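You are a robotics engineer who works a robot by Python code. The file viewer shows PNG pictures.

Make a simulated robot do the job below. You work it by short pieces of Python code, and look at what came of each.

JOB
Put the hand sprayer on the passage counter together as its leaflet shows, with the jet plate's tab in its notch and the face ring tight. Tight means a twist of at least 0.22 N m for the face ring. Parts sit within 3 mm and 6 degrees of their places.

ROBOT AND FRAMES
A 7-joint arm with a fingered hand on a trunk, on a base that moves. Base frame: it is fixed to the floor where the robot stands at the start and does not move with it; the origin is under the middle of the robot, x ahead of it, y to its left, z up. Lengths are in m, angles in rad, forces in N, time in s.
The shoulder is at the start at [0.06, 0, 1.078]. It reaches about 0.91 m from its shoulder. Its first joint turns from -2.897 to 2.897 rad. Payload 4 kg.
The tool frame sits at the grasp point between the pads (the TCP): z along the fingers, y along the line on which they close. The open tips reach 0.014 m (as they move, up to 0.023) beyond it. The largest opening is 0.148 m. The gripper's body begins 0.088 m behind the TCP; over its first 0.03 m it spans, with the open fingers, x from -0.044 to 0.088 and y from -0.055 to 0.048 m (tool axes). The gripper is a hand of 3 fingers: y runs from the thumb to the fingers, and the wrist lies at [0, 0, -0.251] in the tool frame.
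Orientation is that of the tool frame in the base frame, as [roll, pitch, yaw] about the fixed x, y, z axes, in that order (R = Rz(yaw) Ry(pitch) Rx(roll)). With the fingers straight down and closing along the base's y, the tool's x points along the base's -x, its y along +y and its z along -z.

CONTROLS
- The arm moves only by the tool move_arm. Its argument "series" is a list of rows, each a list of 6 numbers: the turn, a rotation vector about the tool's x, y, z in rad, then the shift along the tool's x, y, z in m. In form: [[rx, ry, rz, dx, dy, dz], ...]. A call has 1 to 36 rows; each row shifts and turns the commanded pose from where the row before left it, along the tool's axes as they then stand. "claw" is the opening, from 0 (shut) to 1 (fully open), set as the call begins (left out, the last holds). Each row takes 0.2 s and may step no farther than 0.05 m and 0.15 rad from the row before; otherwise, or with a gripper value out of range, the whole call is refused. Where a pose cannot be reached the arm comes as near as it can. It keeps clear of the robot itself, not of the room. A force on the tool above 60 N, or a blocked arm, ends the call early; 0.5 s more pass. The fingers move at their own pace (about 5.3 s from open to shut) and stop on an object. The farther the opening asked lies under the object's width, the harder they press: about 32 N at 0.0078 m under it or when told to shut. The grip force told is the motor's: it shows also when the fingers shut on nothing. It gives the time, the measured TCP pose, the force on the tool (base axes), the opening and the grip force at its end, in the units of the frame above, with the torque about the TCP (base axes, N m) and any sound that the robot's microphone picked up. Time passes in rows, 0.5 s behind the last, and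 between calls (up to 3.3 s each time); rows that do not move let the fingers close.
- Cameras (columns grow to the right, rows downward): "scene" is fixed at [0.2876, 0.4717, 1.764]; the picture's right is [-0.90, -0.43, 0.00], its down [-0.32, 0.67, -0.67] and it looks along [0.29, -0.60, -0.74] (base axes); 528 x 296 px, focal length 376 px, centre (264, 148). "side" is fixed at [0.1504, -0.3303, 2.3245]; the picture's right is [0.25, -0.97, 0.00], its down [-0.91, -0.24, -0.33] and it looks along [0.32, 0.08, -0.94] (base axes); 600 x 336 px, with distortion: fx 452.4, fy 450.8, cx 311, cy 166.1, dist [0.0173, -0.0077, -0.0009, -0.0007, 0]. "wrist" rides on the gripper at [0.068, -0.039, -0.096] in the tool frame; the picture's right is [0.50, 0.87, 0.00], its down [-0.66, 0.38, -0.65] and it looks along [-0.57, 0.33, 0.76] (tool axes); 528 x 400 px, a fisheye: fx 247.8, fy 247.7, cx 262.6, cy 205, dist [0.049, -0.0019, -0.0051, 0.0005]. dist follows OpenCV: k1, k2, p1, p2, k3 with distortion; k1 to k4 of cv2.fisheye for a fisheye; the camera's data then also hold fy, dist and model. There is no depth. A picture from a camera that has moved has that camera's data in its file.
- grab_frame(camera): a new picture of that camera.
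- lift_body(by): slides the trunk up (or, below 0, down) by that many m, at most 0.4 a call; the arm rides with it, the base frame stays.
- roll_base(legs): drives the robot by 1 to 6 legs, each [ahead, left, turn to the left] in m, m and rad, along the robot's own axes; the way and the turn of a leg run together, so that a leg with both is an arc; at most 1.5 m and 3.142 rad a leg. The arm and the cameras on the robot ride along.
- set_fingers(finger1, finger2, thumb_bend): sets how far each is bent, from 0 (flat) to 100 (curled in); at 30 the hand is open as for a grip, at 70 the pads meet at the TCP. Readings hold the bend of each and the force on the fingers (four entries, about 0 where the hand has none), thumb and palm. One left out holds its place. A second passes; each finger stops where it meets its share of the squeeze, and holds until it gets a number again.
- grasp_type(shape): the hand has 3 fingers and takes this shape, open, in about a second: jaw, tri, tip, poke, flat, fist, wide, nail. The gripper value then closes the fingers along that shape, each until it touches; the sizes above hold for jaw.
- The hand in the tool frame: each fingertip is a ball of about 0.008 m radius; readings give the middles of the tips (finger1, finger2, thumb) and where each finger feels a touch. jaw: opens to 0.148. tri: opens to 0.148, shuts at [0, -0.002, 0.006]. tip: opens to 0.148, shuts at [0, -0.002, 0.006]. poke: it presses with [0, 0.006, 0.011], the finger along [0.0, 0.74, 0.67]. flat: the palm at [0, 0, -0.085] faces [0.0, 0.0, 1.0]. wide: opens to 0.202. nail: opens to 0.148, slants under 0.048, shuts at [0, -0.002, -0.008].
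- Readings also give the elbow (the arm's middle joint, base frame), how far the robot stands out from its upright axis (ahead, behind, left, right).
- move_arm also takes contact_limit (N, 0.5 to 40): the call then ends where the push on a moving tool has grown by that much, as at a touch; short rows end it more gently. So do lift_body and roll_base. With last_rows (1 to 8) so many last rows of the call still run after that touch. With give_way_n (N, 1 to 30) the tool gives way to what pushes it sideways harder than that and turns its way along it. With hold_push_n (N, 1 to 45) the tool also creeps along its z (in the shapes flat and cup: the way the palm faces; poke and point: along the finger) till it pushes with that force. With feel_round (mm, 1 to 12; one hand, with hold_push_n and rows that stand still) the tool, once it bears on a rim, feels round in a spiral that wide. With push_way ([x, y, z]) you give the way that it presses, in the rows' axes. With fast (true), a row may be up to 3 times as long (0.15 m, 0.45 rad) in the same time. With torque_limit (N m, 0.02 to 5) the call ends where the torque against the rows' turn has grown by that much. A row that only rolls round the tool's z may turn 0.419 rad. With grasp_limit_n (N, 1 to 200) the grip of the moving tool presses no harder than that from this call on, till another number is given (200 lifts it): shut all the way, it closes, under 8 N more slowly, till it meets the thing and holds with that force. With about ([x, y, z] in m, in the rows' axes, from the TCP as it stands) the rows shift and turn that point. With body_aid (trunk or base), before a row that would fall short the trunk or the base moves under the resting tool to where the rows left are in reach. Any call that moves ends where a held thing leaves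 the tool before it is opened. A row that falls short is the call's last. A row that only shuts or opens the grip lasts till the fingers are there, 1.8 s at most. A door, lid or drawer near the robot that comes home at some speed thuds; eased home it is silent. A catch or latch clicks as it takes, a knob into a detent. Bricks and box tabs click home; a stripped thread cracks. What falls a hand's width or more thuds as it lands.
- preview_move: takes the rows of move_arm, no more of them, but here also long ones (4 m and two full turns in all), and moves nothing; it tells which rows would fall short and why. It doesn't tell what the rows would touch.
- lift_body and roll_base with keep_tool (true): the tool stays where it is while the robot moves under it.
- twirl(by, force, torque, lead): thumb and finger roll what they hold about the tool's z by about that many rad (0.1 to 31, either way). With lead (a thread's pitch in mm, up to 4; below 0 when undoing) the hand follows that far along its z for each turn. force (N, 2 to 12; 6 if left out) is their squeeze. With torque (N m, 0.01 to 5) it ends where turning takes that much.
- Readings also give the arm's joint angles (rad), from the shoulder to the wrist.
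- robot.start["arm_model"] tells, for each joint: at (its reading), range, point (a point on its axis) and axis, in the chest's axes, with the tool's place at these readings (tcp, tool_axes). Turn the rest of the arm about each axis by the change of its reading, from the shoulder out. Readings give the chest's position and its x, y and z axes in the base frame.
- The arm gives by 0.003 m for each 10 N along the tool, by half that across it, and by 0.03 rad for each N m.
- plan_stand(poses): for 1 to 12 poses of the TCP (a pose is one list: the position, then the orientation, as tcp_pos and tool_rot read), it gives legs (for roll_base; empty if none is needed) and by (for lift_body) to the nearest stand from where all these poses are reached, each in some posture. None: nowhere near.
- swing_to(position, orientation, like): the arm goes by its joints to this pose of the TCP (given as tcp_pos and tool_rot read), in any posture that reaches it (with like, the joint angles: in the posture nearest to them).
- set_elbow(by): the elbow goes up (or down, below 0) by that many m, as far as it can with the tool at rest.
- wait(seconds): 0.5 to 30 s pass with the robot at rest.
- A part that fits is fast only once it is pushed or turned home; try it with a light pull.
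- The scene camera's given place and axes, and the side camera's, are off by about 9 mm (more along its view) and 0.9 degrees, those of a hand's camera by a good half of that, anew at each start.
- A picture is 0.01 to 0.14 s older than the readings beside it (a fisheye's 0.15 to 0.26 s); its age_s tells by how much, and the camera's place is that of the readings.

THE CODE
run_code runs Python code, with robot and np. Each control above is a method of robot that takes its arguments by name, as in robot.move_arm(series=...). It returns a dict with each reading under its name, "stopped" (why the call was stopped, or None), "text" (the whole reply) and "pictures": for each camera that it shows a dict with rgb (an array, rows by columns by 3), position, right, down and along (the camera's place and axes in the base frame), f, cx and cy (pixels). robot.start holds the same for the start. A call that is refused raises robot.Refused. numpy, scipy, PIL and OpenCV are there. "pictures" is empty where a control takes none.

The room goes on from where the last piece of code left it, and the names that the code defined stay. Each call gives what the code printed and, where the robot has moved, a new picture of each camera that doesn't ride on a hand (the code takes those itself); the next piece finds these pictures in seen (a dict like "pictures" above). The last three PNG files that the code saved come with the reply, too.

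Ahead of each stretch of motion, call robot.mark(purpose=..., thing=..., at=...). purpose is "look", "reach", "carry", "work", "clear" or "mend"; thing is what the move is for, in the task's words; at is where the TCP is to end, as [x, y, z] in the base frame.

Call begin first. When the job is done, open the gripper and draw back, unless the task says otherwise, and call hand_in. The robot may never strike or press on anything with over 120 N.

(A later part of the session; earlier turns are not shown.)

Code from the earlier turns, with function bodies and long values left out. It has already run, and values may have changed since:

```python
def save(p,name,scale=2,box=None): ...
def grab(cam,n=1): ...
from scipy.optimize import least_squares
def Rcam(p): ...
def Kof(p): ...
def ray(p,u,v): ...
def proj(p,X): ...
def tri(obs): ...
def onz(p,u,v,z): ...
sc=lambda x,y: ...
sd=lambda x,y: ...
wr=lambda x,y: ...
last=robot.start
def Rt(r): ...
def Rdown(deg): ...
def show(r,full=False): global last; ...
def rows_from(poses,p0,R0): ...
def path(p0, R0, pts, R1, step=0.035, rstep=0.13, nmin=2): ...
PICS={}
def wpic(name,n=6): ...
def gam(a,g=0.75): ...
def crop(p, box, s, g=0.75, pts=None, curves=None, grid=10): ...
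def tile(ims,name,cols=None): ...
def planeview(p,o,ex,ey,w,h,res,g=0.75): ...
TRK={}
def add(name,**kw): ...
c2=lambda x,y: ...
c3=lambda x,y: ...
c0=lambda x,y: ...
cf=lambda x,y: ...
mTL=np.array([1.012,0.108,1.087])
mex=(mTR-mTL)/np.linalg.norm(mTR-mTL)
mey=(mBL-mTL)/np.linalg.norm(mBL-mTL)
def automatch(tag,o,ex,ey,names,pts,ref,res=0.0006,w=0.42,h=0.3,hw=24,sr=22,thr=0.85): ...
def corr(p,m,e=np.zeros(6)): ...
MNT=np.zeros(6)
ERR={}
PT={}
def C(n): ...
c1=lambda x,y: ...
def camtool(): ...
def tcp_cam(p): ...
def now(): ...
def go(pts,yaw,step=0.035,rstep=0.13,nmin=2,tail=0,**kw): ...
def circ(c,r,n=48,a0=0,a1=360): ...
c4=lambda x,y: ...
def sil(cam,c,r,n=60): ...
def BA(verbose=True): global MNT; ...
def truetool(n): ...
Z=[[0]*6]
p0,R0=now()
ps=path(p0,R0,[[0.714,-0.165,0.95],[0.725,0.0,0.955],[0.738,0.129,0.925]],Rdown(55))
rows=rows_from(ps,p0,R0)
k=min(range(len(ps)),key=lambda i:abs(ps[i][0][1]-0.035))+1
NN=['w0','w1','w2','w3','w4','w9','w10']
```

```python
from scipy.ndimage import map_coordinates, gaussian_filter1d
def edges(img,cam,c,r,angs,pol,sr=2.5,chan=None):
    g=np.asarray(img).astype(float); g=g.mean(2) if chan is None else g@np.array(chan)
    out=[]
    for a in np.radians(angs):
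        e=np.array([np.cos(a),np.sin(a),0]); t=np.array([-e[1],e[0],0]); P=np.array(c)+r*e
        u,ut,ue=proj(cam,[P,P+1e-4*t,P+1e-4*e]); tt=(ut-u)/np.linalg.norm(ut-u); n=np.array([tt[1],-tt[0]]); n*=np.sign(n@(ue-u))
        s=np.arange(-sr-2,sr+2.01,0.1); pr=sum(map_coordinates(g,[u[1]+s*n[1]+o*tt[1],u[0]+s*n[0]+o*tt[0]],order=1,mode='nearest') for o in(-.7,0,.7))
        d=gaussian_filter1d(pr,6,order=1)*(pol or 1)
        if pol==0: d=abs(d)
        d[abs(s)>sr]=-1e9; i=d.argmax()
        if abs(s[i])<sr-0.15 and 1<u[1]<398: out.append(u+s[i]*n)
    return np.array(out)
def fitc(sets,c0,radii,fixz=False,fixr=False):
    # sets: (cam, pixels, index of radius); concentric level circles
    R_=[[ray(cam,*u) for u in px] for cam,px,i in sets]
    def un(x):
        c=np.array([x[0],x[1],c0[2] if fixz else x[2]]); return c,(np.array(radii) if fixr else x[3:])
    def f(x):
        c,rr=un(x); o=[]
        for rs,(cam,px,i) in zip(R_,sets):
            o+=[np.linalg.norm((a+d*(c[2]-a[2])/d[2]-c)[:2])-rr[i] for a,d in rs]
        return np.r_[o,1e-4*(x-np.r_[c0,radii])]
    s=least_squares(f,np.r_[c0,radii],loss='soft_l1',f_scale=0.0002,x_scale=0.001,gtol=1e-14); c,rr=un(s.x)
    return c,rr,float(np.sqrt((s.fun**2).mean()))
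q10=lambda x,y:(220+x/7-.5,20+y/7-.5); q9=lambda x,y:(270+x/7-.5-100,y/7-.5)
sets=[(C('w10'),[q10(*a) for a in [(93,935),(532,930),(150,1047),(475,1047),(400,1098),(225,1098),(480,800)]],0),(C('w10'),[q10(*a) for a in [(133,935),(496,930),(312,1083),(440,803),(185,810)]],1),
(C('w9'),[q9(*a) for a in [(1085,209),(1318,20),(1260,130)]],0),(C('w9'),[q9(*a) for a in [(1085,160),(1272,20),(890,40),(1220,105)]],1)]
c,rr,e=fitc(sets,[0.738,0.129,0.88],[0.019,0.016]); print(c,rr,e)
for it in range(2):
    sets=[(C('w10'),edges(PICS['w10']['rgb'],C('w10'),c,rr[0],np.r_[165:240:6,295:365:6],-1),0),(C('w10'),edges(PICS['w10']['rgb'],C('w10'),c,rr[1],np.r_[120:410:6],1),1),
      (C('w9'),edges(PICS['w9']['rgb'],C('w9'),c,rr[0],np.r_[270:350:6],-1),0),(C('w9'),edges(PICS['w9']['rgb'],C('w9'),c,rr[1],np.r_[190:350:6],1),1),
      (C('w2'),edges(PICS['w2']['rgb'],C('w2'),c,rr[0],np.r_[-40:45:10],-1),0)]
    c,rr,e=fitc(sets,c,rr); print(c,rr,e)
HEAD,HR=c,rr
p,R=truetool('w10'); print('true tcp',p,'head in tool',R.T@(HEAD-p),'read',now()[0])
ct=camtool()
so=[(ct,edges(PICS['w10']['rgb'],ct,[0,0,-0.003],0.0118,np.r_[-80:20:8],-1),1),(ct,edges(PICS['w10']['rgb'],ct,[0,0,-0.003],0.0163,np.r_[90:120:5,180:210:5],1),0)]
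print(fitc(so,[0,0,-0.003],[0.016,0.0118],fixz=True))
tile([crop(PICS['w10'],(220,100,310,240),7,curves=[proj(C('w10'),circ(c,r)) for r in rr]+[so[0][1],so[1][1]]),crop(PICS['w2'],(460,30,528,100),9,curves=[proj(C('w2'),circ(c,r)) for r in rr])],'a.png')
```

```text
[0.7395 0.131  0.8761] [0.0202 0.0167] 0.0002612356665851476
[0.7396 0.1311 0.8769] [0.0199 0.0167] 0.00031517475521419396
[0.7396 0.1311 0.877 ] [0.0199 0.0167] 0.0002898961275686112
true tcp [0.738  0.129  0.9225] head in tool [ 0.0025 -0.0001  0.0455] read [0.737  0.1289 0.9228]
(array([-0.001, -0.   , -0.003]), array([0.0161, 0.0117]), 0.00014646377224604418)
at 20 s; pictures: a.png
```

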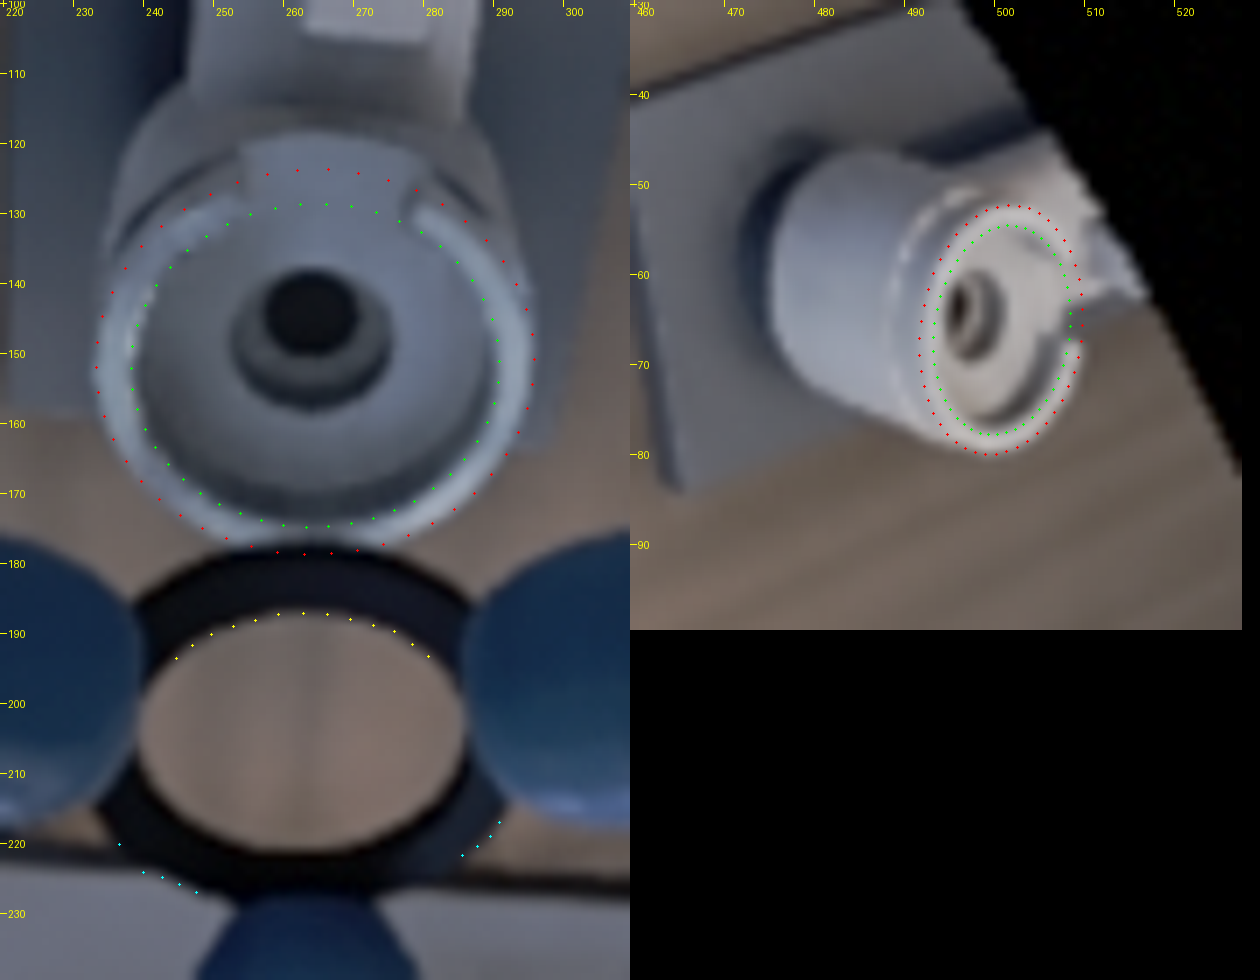

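```python
off=np.array([-0.001,0,0])
tgt=HEAD+[0,0,0.0035]-Rdown(55)@off
d=tgt-truetool('w10')[0]; p0=now()[0]
go([p0+d*[1,1,0.4],p0+d],55,step=0.015)
wpic('w11')
def rimfit(n,c,angs=np.r_[45:56:3,104:116:3,175:235:5,290:350:5]):
    for it in range(2):
        sets=[(C(n),edges(PICS[n]['rgb'],C(n),c,HR[0],angs,-1),0)]
        c,rr,e=fitc(sets,c,HR,fixz=True,fixr=True)
    return c,e,sets
ERR['w11']=ERR['w10']
crop(PICS['w11'],(200,120,330,260),8,curves=[proj(C('w11'),circ(HEAD,r)) for r in HR]).save('a.png')
crop(PICS['w11'],(200,0,330,140),8).save('b.png')
```

```text
t 21.1 stop None | pos [0.7385, 0.1297, 0.883] yaw 55.0 z [ 0.004 -0.001 -1.   ] | F [0.8, 1.0, -0.2] M [0.01, 0.0, 0.0] | gap 0.0264 gf 4.6 [3.3, 3.0, 0.0, 0.0, 3.2, 0.0]
   tips [[0.0184, 0.0106, -0.0081], [-0.0172, 0.0098, -0.0084], [0.0002, -0.0212, -0.0086]] bend [69.0, 69.0, 56.0] q [-0.44, 0.604, -0.216, 1.765, 0.169, 0.791, 0.756] {'touch': [[0.0132, 0.0076, -0.0014], [-0.0138, 0.0052, -0.0015], [0.0025, -0.0157, -0.0027]], "joints allow a turn about the tool's z of": [2.967, -4.712]}
at 21 s; pictures: scene, side, a.png, b.png
```

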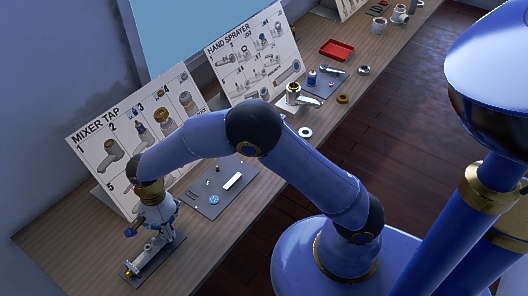

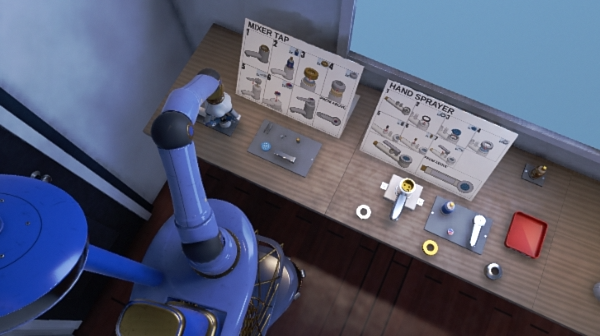

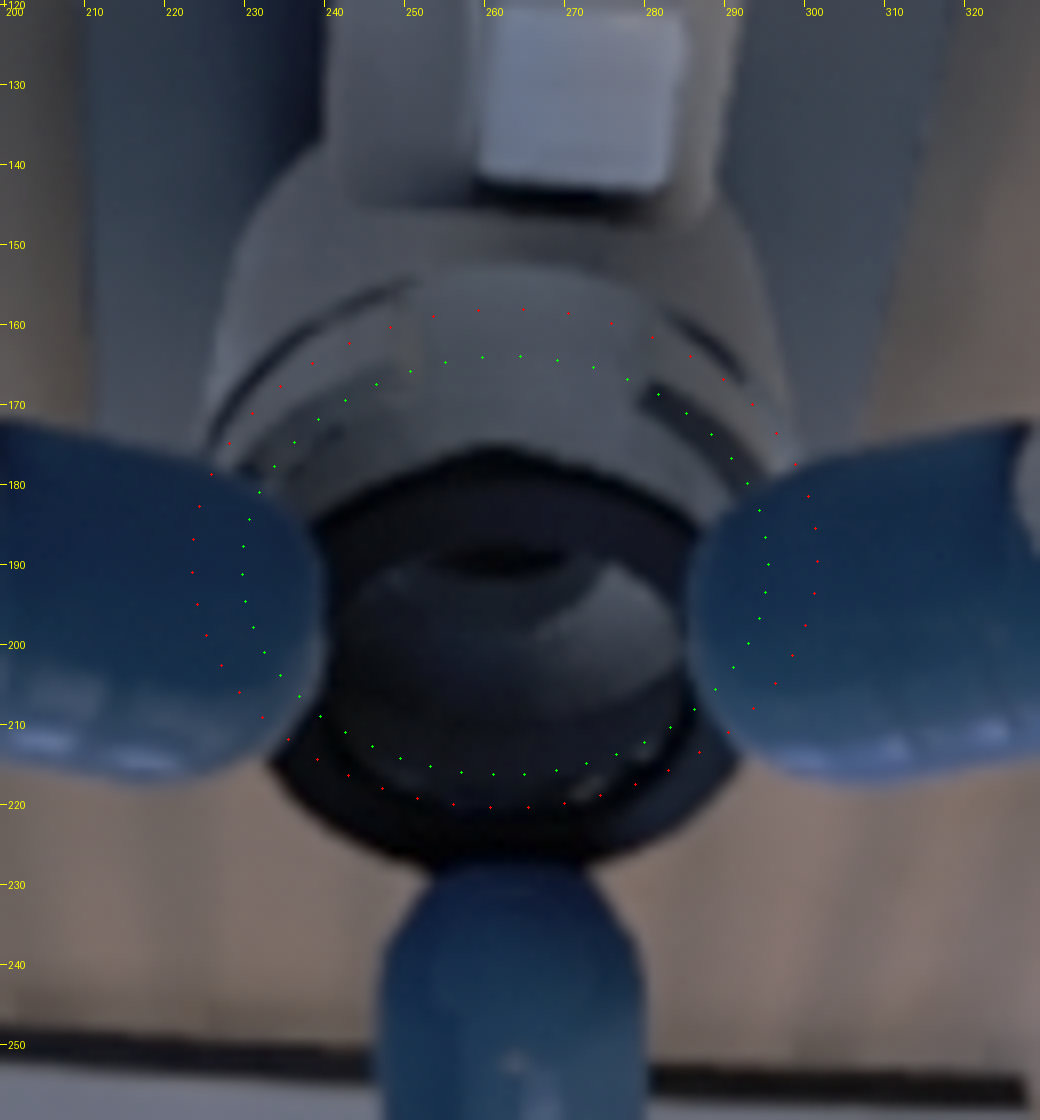

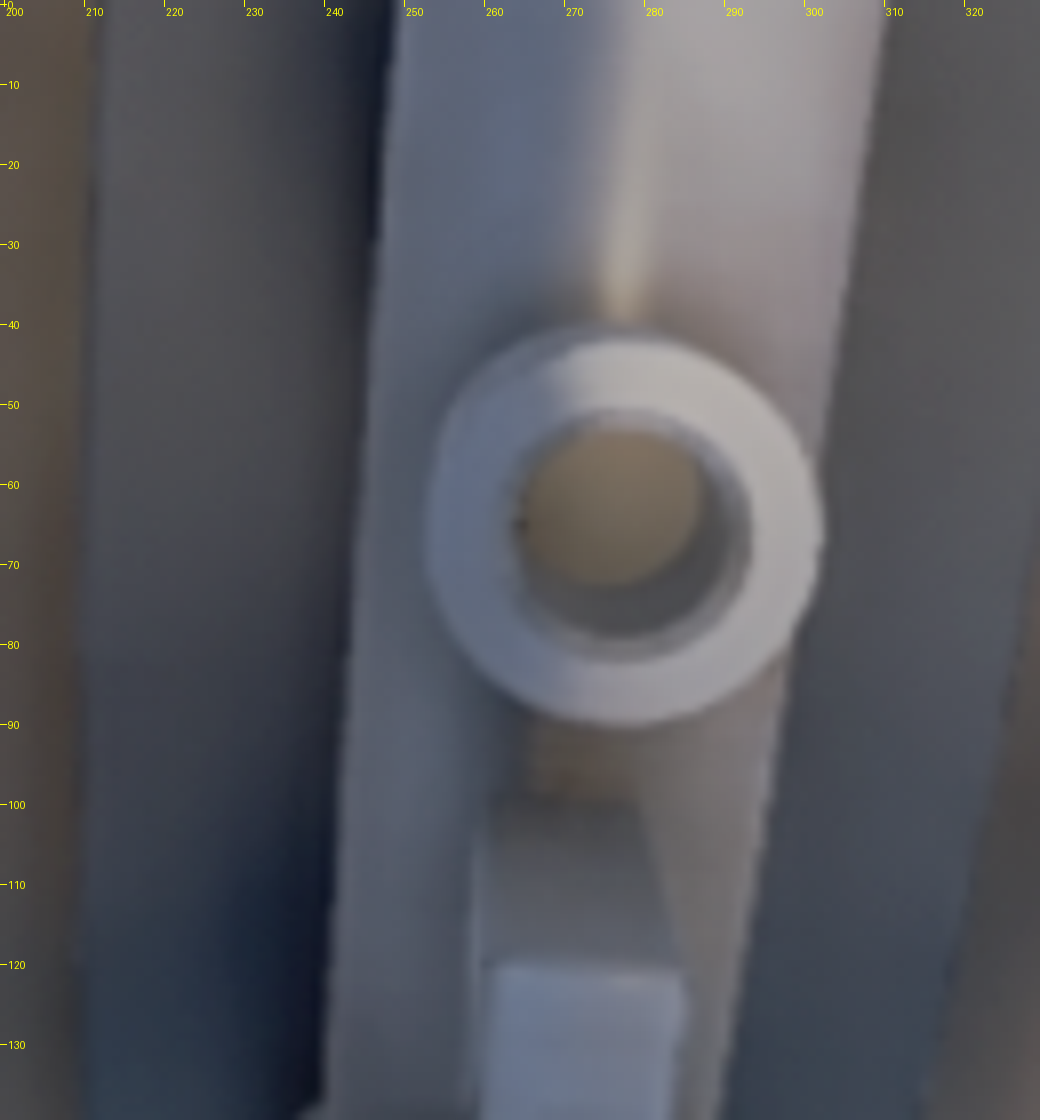

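```python
qa=lambda x,y:(200+x/8-.5,120+y/8-.5); qb=lambda x,y:(200+x/8-.5,y/8-.5)
add('postA',w10=q10(303,595),w11=qa(479,177)); add('postB',w10=q10(428,604),w11=qa(668,190)); add('postC',w10=q10(315,474),w11=qb(496,963)); add('postD',w10=q10(440,484),w11=qb(688,973))
add('notchR',w10=q10(419,762),w11=qa(652,379)); add('notchRi',w10=q10(403,787),w11=qa(635,404))
def ctr(n,uv,z,r,angs,pol,sr=2.5,chan=None):
    c=onz(C(n),*uv,z); rr=[r]
    for it in range(3):
        E=edges(PICS[n]['rgb'],C(n),c,rr[0],angs,pol,sr,chan); c,rr,e=fitc([(C(n),E,0)],c,rr,fixz=True)
    print('ctr',n,c,rr,'%.5f'%e,len(E)); return proj(C(n),c)[0]
print(tri([(C('w10'),*q10(400,212)),(C('w11'),*qb(627,535))]))
add('boss',w10=ctr('w10',q10(400,212),0.885,0.0095,np.r_[0:360:10],-1),w11=ctr('w11',qb(627,535),0.885,0.009,np.r_[-150:90:10],-1))
NN=['w0','w1','w2','w3','w4','w9','w10','w11']
automatch('m1',mTL,mex,mey,NN,[(472,310),(400,335),(385,425),(490,425),(645,380),(545,380),(298,120),(298,160)],'w1')
automatch('m9',mTL,mex,mey,NN,[(215,235),(137,350),(270,412),(60,455),(135,295),(140,460),(80,355),(197,295),(135,385)],'w9')
BA()
p,R=truetool('w11'); print('\ntrue tcp',p,'head in tool',R.T@(HEAD-p),'read',last['tcp_pos'],tcp_cam(PICS['w11'])[0])
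crop(PICS['w11'],(0,0,528,400),3,grid=50,curves=[proj(C('w11'),circ(HEAD,r)) for r in HR]).save('a.png')
```

```text
(array([0.749 , 0.196 , 0.9035]), [0.0002, 0.0002])
ctr w10 [0.7504 0.1941 0.885 ] [0.0089] 0.00013 35
ctr w11 [0.7496 0.193  0.885 ] [0.0088] 0.00005 24
m1 472 310 ['w0', 'w1', 'w2', 'w3', 'w9']; m1 400 335 ['w0', 'w1', 'w3', 'w9']; m1 385 425 ['w0', 'w1', 'w3', 'w9', 'w10', 'w11']; m1 490 425 ['w0', 'w1', 'w3', 'w4', 'w9', 'w10', 'w11']; m1 645 380 ['w0', 'w1', 'w2', 'w10', 'w11']; m1 545 380 ['w0', 'w1', 'w2', 'w4', 'w9', 'w10', 'w11']; m1 298 120 ['w0', 'w1', 'w2', 'w9', 'w10']; m1 298 160 ['w0', 'w1', 'w10']; m9 215 235 ['w0', 'w2', 'w9', 'w11']; m9 137 350 ['w0', 'w2', 'w9']; m9 270 412 ['w1', 'w3', 'w9']; m9 60 455 ['w1', 'w2', 'w9', 'w10']; m9 135 295 ['w0', 'w2', 'w9', 'w10', 'w11']; m9 140 460 ['w0', 'w1', 'w2', 'w9']; m9 80 355 ['w1', 'w2', 'w9', 'w10', 'w11']; m9 197 295 ['w9', 'w11']; m9 135 385 ['w0', 'w2', 'w9']; 
mount [-0.0006 -0.001   0.0019  0.0057  0.0062  0.0042] sd [0.0003 0.0003 0.0004 0.0011 0.0017 0.0018]
w0 [ 0.     -0.0004 -0.0001  0.0002  0.0003  0.0007] 29 rms 0.12 worst trayB 0.58
w1 [ 0.      0.0002 -0.0002 -0.0002  0.0011 -0.0011] 33 rms 0.48 worst m9_270_412 3.66
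w10 [ 0.0001 -0.0004 -0.0004  0.0009  0.0025  0.0051] 22 rms 0.93 worst m9_80_355 5.65
w11 [ 0.0004  0.0006  0.0001  0.0017 -0.0001 -0.001 ] 15 rms 0.17 worst m9_80_355 0.57
w2 [-0.0005 -0.0004  0.      0.0016  0.001  -0.0013] 40 rms 0.21 worst levD 1.13
w3 [-0.0011  0.0008  0.0007 -0.0021  0.0023  0.0045] 25 rms 0.58 worst m9_270_412 3.60
w4 [ 0.0007  0.0001  0.0004 -0.0006 -0.0033 -0.012 ] 15 rms 0.15 worst m1_490_425 0.42
w9 [ 0.0003 -0.0004 -0.0006 -0.0005 -0.0024  0.0034] 23 rms 0.19 worst m9_270_412 0.75
oring [ 0.7124 -0.1745  0.8289]; screwR [ 0.6891 -0.2034  0.8289]; plate [ 0.6918 -0.0338  0.8353]; plunger [ 0.741  -0.1386  0.8502]; trayB [ 0.6203 -0.1976  0.8264]; trayC [0.6605 0.0267 0.826 ]; ring [ 0.5514 -0.4191  0.8316]; levA [ 0.6564 -0.1452  0.8505]; levB [ 0.6721 -0.1481  0.8494]; levC [ 0.669  -0.0727  0.8501]; levD [ 0.6847 -0.0754  0.8497]; spring [ 0.7423 -0.0788  0.8397]; trayA [ 0.7562 -0.2214  0.8277]; trayD [0.7966 0.0037 0.8272]; postA [0.7411 0.1678 0.8925]; postB [0.7499 0.1666 0.893 ]; postC [0.7427 0.1774 0.8949]; postD [0.7512 0.1758 0.8938]; notchR [0.7492 0.1494 0.8822]; notchRi [0.7481 0.1459 0.8791]; boss [0.7498 0.1944 0.8884]; 
true tcp [0.7397 0.1309 0.8832] head in tool [ 0.0001 -0.0003  0.0062] read [0.7385, 0.1297, 0.883] [0.7394 0.1302 0.8832]
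at 21 s; pictures: a.png
```

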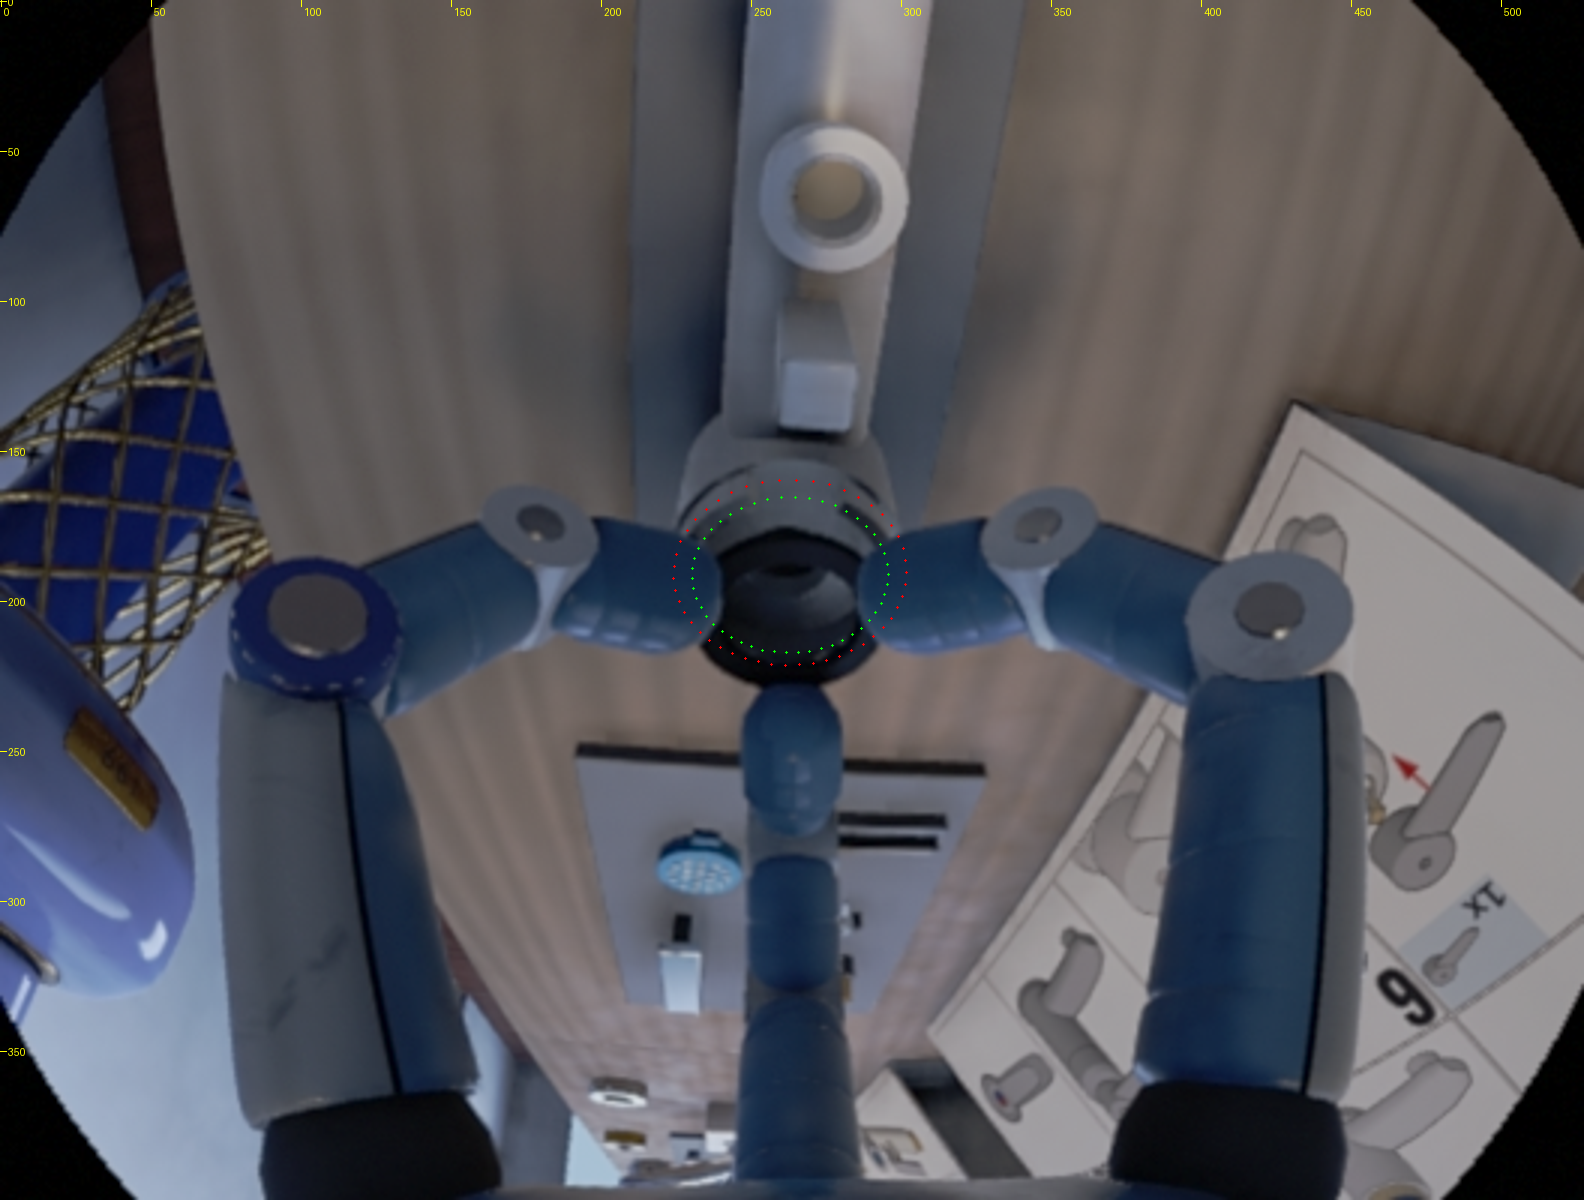

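```python
del TRK['m9_270_412']; del TRK['m9_80_355']['w10']; del TRK['notchR'],TRK['notchRi']
add('trayC',w11=c4(575,756)); add('trayD',w11=c4(988,777)); add('ring',w11=c4(618,1098)); add('plate',w11=c4(701,873))
BA(False)
def headfit():
    c,rr=HEAD,HR
    for it in range(2):
        sets=[(C('w10'),edges(PICS['w10']['rgb'],C('w10'),c,rr[0],np.r_[185:240:6,295:355:6],-1),0),
          (C('w9'),edges(PICS['w9']['rgb'],C('w9'),c,rr[0],np.r_[270:350:6],-1),0),
          (C('w2'),edges(PICS['w2']['rgb'],C('w2'),c,rr[0],np.r_[-40:45:10],-1),0)]
        c,rr,e=fitc(sets,c,rr); print(c,rr,e)
    return c,rr
HEAD2,HR2=headfit()
for z in (0.868,0.871,0.874): ctr('w10',q10(312,900),z,0.0075,np.r_[140:390:10],1)
p,R=truetool('w11'); print('true tcp',p,'head in tool',R.T@(HEAD2-p))
tile([crop(PICS['w11'],(215,140,310,240),8,g=0.5,curves=[proj(C('w11'),circ(HEAD2,r)) for r in HR2]+[proj(C('w11'),circ(HEAD2-[0,0,0.006],r)) for r in (0.0075,0.02)]),
crop(PICS['w10'],(225,110,301,190),10,g=0.6,curves=[proj(C('w10'),circ(HEAD2,r)) for r in HR2]+[proj(C('w10'),circ(HEAD2-[0,0,0.006],r)) for r in (0.0075,0.02)])],'a.png')
```

```text
mount [-0.0006 -0.001   0.0019  0.0058  0.0064  0.0046] sd [0.0003 0.0003 0.0004 0.0011 0.0017 0.0018]
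[0.7393 0.1309 0.8775] [0.0199 0.0167] 0.0003766238293874694
[0.7393 0.131  0.8774] [0.02   0.0167] 0.00038899087909559366
ctr w10 [0.739  0.1295 0.868 ] [0.0079] 0.00007 24
ctr w10 [0.7391 0.131  0.871 ] [0.0077] 0.00007 24
ctr w10 [0.7392 0.1326 0.874 ] [0.0076] 0.00006 24
true tcp [0.7397 0.1314 0.8831] head in tool [-0.0006 -0.0002  0.0057]
at 21 s; pictures: a.png
```

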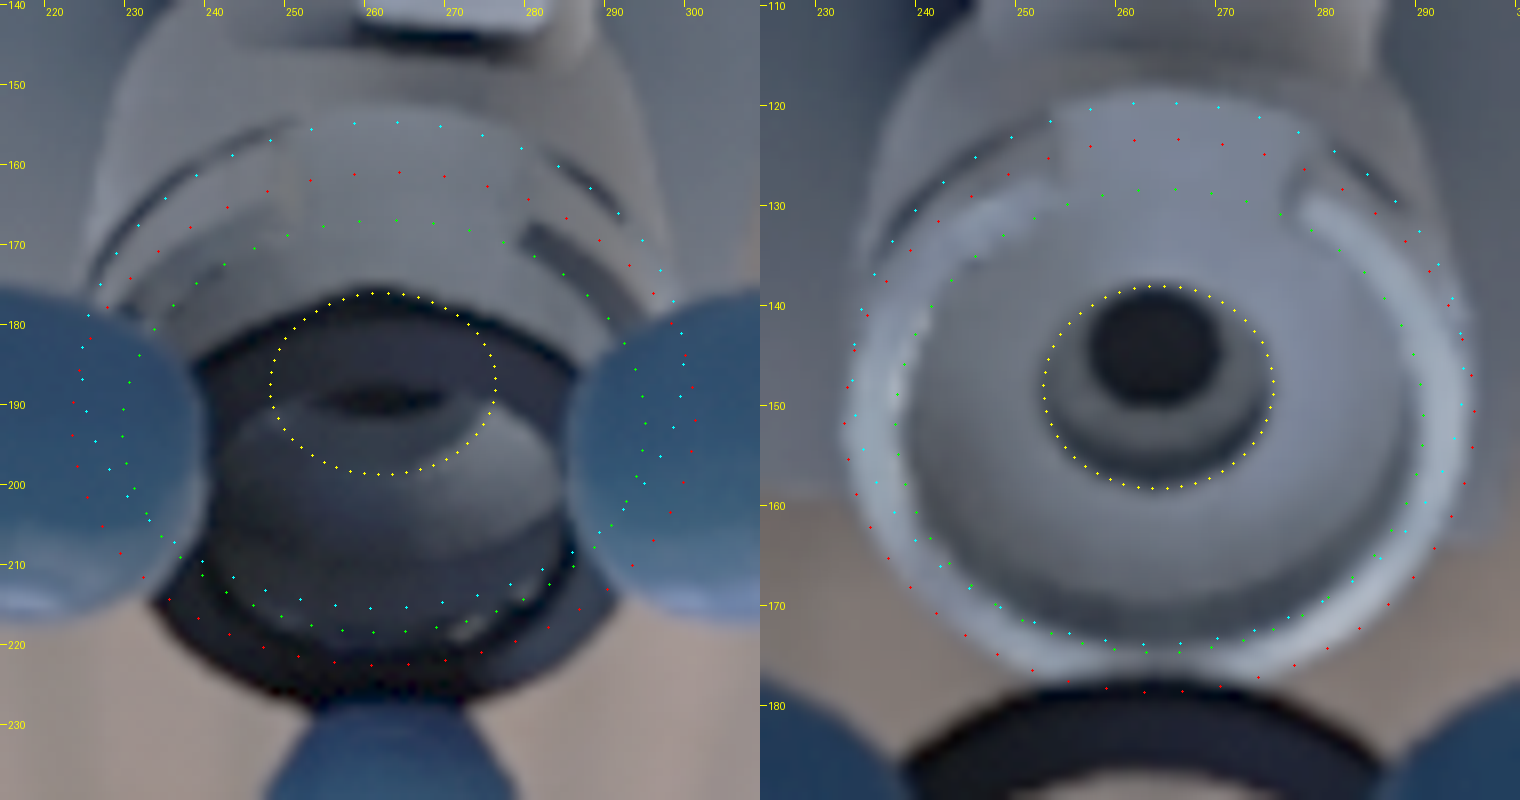

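```python
HEAD,HR=HEAD2,HR2
show(robot.move_arm(series=[[0,0,0,0.0002,-0.0001,0.002],[0,0,0,0.0001,0,0.0015]]+Z*4,hold_push_n=2)); wpic('w12'); ERR['w12']=ERR['w11']
crop(PICS['w12'],(215,140,310,240),8,g=0.5,curves=[proj(camtool(),circ([-0.001,0,0],r)) for r in HR]+[proj(camtool(),circ([-0.001,0,0.006],r)) for r in (0.0075,0.021)]).save('a.png')
```

```text
t 22.5 stop None | pos [0.7392, 0.1313, 0.8758] yaw 55.1 z [ 0.004 -0.001 -1.   ] | F [0.0, 0.2, 1.4] M [-0.03, 0.01, 0.01] | gap 0.0264 gf 4.9 [4.1, 3.5, 0.1, 0.0, 3.8, 0.0]
   tips [[0.0184, 0.0106, -0.0081], [-0.0172, 0.0098, -0.0084], [0.0002, -0.0212, -0.0086]] bend [69.0, 69.0, 56.0] q [-0.438, 0.616, -0.213, 1.765, 0.173, 0.777, 0.754] {'mean force': [-0.08, -0.03, 0.6], 'touch': [[0.0125, 0.0077, -0.0005], [-0.0142, 0.0059, -0.0015], [0.0015, -0.0166, -0.0018]], "joints allow a turn about the tool's z of": [2.967, -4.712]}
at 23 s; pictures: scene, side, a.png
```

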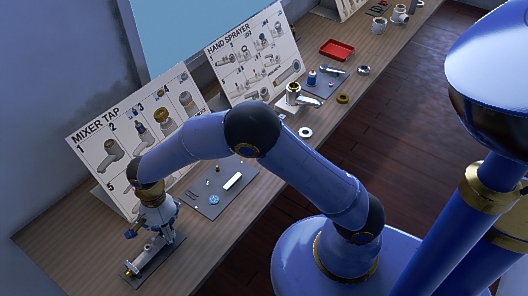

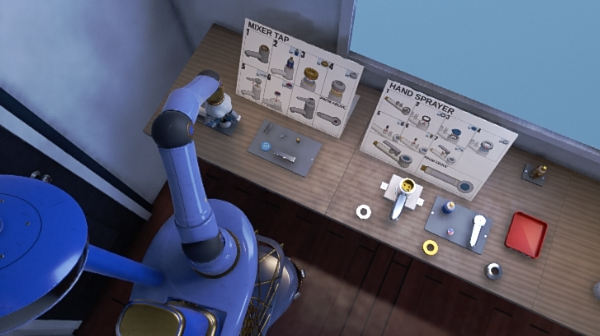

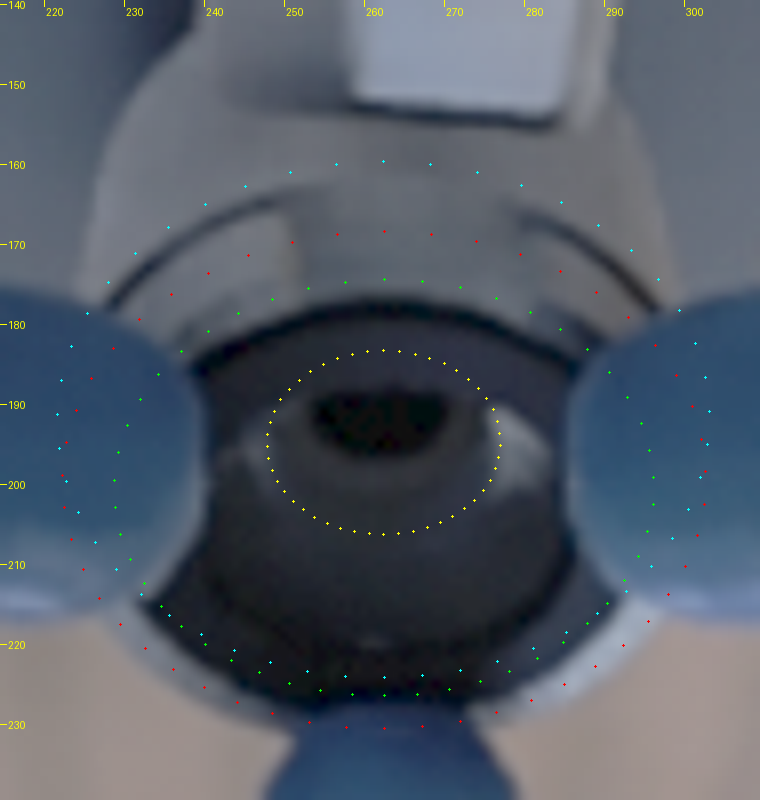

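```python
robot.mark(purpose='clear',thing='seal ring in the sprayer head',at=[0.739,0.131,0.915])
up=lambda d:[0,0,0,0,0,-d]
show(robot.move_arm(series=[up(0),up(0.0005),up(0.0005),up(0),up(0.004),up(0.01),up(0.014),up(0.01)],claw=0.043/0.148)); wpic('w13'); ERR['w13']=ERR['w11']
crop(PICS['w13'],(200,100,330,240),7,g=0.6).save('a.png')
tile([crop(PICS['w9'],(190,145,240,185),12),crop(PICS['w10'],(210,235,260,275),12),crop(PICS['w8'],(430,0,490,60),10),crop(PICS['w2'],(365,65,405,105),12)],'b.png',2)
```

```text
t 25.6 stop None | pos [0.7391, 0.1321, 0.9146] yaw 55.1 z [-0.002 -0.005 -1.   ] | F [0.2, -0.1, 0.3] M [-0.02, -0.01, -0.01] | gap 0.0421 gf 0.1 [0.0, 0.0, 0.0, 0.0, 0.1, 0.1]
   tips [[0.0249, 0.0148, -0.0079], [-0.0255, 0.0155, -0.008], [-0.0004, -0.0303, -0.0072]] bend [62.0, 62.0, 51.0] q [-0.452, 0.552, -0.229, 1.733, 0.15, 0.878, 0.773] {"joints allow a turn about the tool's z of": [2.967, -4.712]}
at 26 s; pictures: scene, side, a.png, b.png
```

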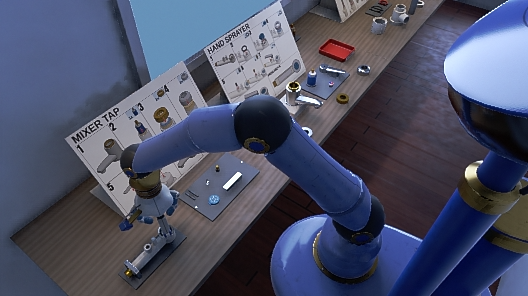

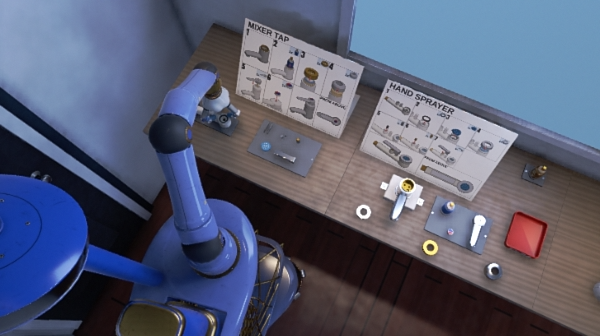

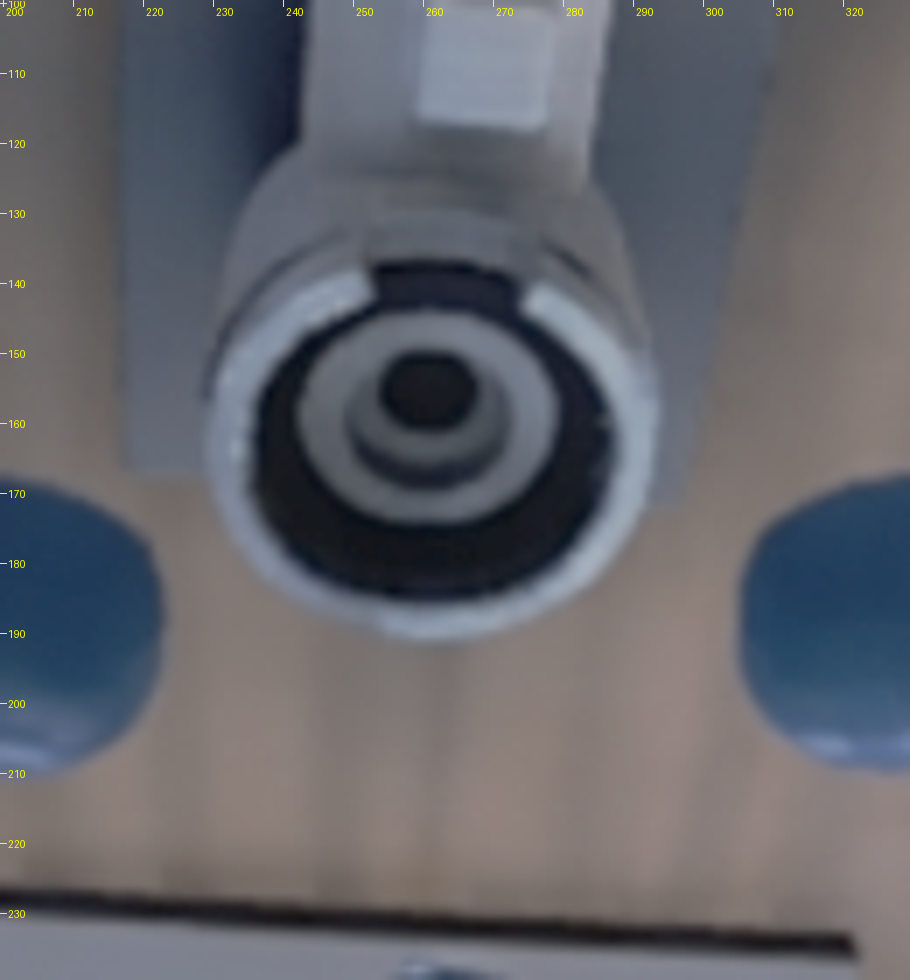

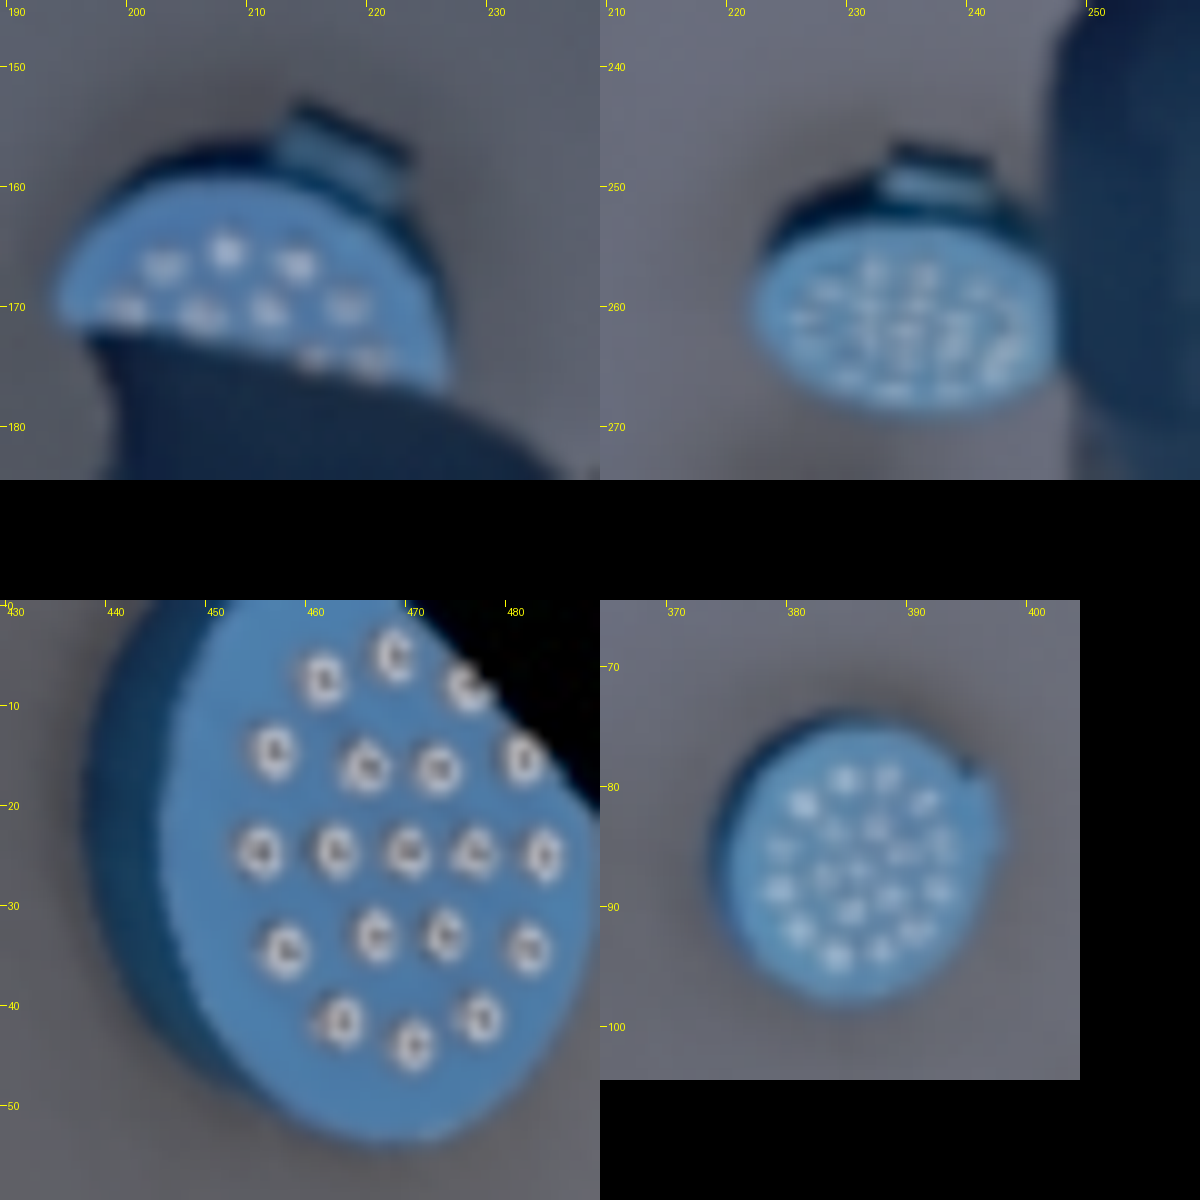

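```python
def locate(n,circles=(),points=(),prior=None):
    # refine one picture's pose error from known circles (centre, r, angles, polarity) and points
    e=ERR.get(n,np.zeros(6)).copy()
    for it in range(3):
        cam=corr(PICS[n],MNT,e); ES=[edges(PICS[n]['rgb'],cam,c,r,a,pol,sr=(4,2.5,2)[it]) for c,r,a,pol in circles]
        def f(e):
            cam=corr(PICS[n],MNT,e); o=[e[:3]/[0.0012,0.0012,0.0005],e[3:]/[0.002,0.002,0.006]]
            for (c,r,a,pol),E in zip(circles,ES): o.append(np.array([np.linalg.norm((onz(cam,*u,c[2])-c)[:2])-r for u in E])/0.0003)
            for P,u in points: o.append((proj(cam,P)[0]-u)/0.4)
            return np.concatenate(o)
        s=least_squares(f,e,x_scale=0.001,loss='soft_l1',f_scale=2); e=s.x
    ERR[n]=e; print(n,'err',e,'rms',np.sqrt((s.fun**2).mean()).round(2),[len(E) for E in ES])
q13=lambda x,y:(200+x/7-.5,100+y/7-.5)
locate('w13',[(HEAD,0.02,np.r_[175:360:6],-1),(PT['boss'],0.0087,np.r_[-150:90:10],-1)],[(PT['postA'],q13(417,122)),(PT['postB'],q13(546,131)),(PT['trayD'],q13(858,959))])
c=C('w13'); az=lambda v:np.degrees(np.arctan2(v[1],v[0]))
for uv in [(363,267),(378,298),(535,283),(518,310)]:
    v=onz(c,*q13(*uv),HEAD[2])-HEAD; print('notch',v,az(v),np.linalg.norm(v))
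print('body axis',az(PT['boss']-HEAD),'tray',az(PT['trayC']-PT['trayB']))
t9=lambda x,y:(190+x/12-.5,145+y/12-.5)
for uv in [(293,117),(412,170)]:
    v=onz(C('w9'),*t9(*uv),0.830)-PT['plate']; print('tab',v,az(v),np.linalg.norm(v[:2]))
ctr('w3',TRK['plate']['w3'],0.834,0.016,np.r_[170:360:8],-1,chan=[-1,0,1])
crop(PICS['w13'],(220,120,300,200),12,g=0.5,curves=[proj(c,circ(HEAD,0.02)),proj(c,circ(HEAD-[0,0,0.0033],0.0117,24,-10,170)),proj(c,circ(HEAD-[0,0,0.006],0.0117,24,170,350)),proj(c,circ(HEAD-[0,0,0.006],0.016,10,50,110))]).save('a.png')
```

```text
w13 err [-0.0005  0.0001  0.0001 -0.0004  0.0007  0.0107] rms 1.14 [31, 20]
notch [-0.0042  0.019   0.    ] 102.48668487030093 0.019449617947940877
notch [-0.0032  0.016   0.    ] 101.40214422710638 0.01635188069212995
notch [0.0099 0.0165 0.    ] 59.008432684356656 0.019213495627317036
notch [0.0084 0.014  0.    ] 59.23186605806161 0.016343236847214157
body axis 79.69988015557814 tray 79.86255092819704
tab [ 0.0005  0.0183 -0.0055] 88.38188357742904 0.018355065736746164
tab [ 0.0104  0.0155 -0.0055] 56.12330668589056 0.01867609540980385
ctr w3 [ 0.6916 -0.0343  0.834 ] [0.0162] 0.00008 24
at 26 s; pictures: a.png
```

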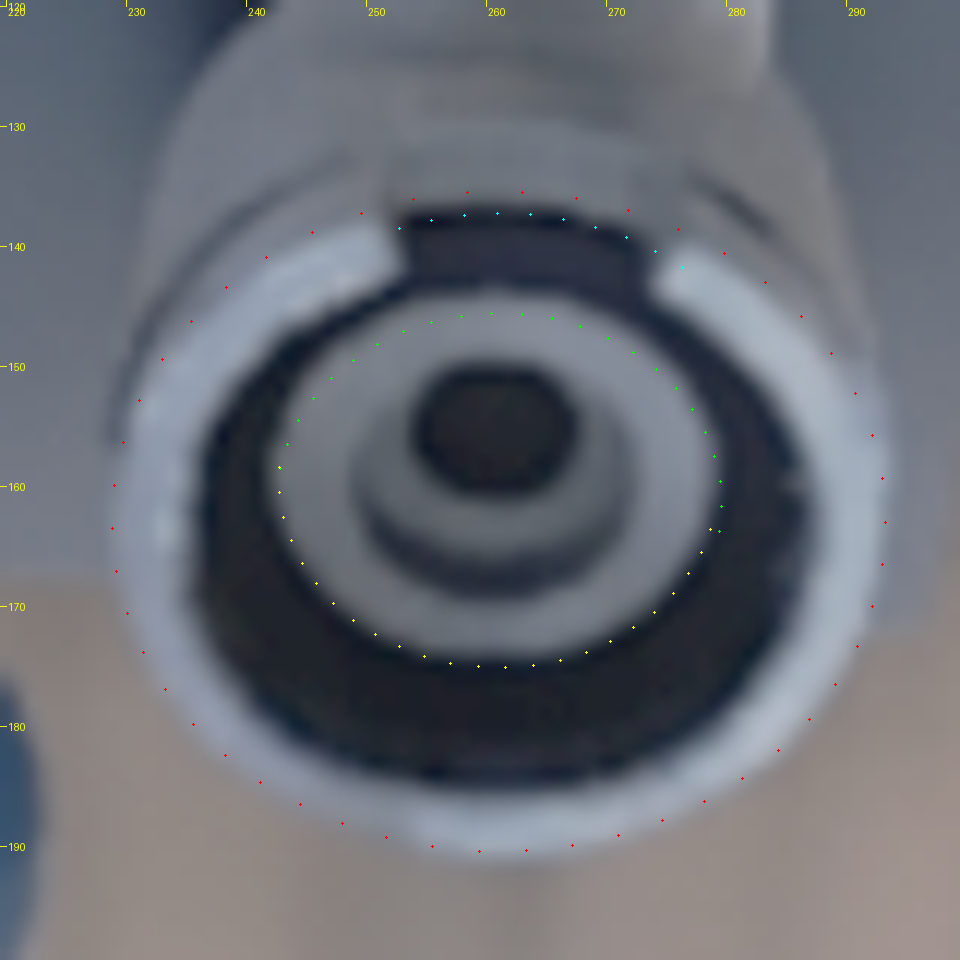

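```python
robot.mark(purpose='reach',thing='jet plate',at=[0.6918,-0.034,0.8305])
go([[0.725,0.08,0.925],[0.6918,-0.034,0.92],[0.6918,-0.034,0.856]],70)
wpic('w14'); ERR['w14']=np.array([0,0,0,0,0,-0.005])
c=C('w14')
crop(PICS['w14'],(0,0,528,400),3,grid=50,curves=[proj(c,circ(PT['plate'],0.0162)),proj(c,[PT[k] for k in PT if '_' not in k])]).save('a.png')
crop(PICS['w14'],(215,130,310,220),10).save('b.png')
```

```text
t 27.6 stop None | pos [0.69, -0.0358, 0.8561] yaw 69.7 z [-0.005  0.008 -1.   ] | F [0.3, 0.4, 0.0] M [0.01, 0.0, -0.01] | gap 0.0419 gf 0.1 [0.0, 0.0, 0.1, 0.1, 0.1, 0.0]
   tips [[0.0249, 0.0148, -0.0079], [-0.0255, 0.0155, -0.008], [-0.0004, -0.0303, -0.0072]] bend [62.0, 62.0, 51.0] q [-0.051, 0.522, -0.18, 2.03, 0.168, 0.609, 0.113] {"joints allow a turn about the tool's z of": [3.665, -4.189]}
at 28 s; pictures: scene, side, a.png, b.png
```

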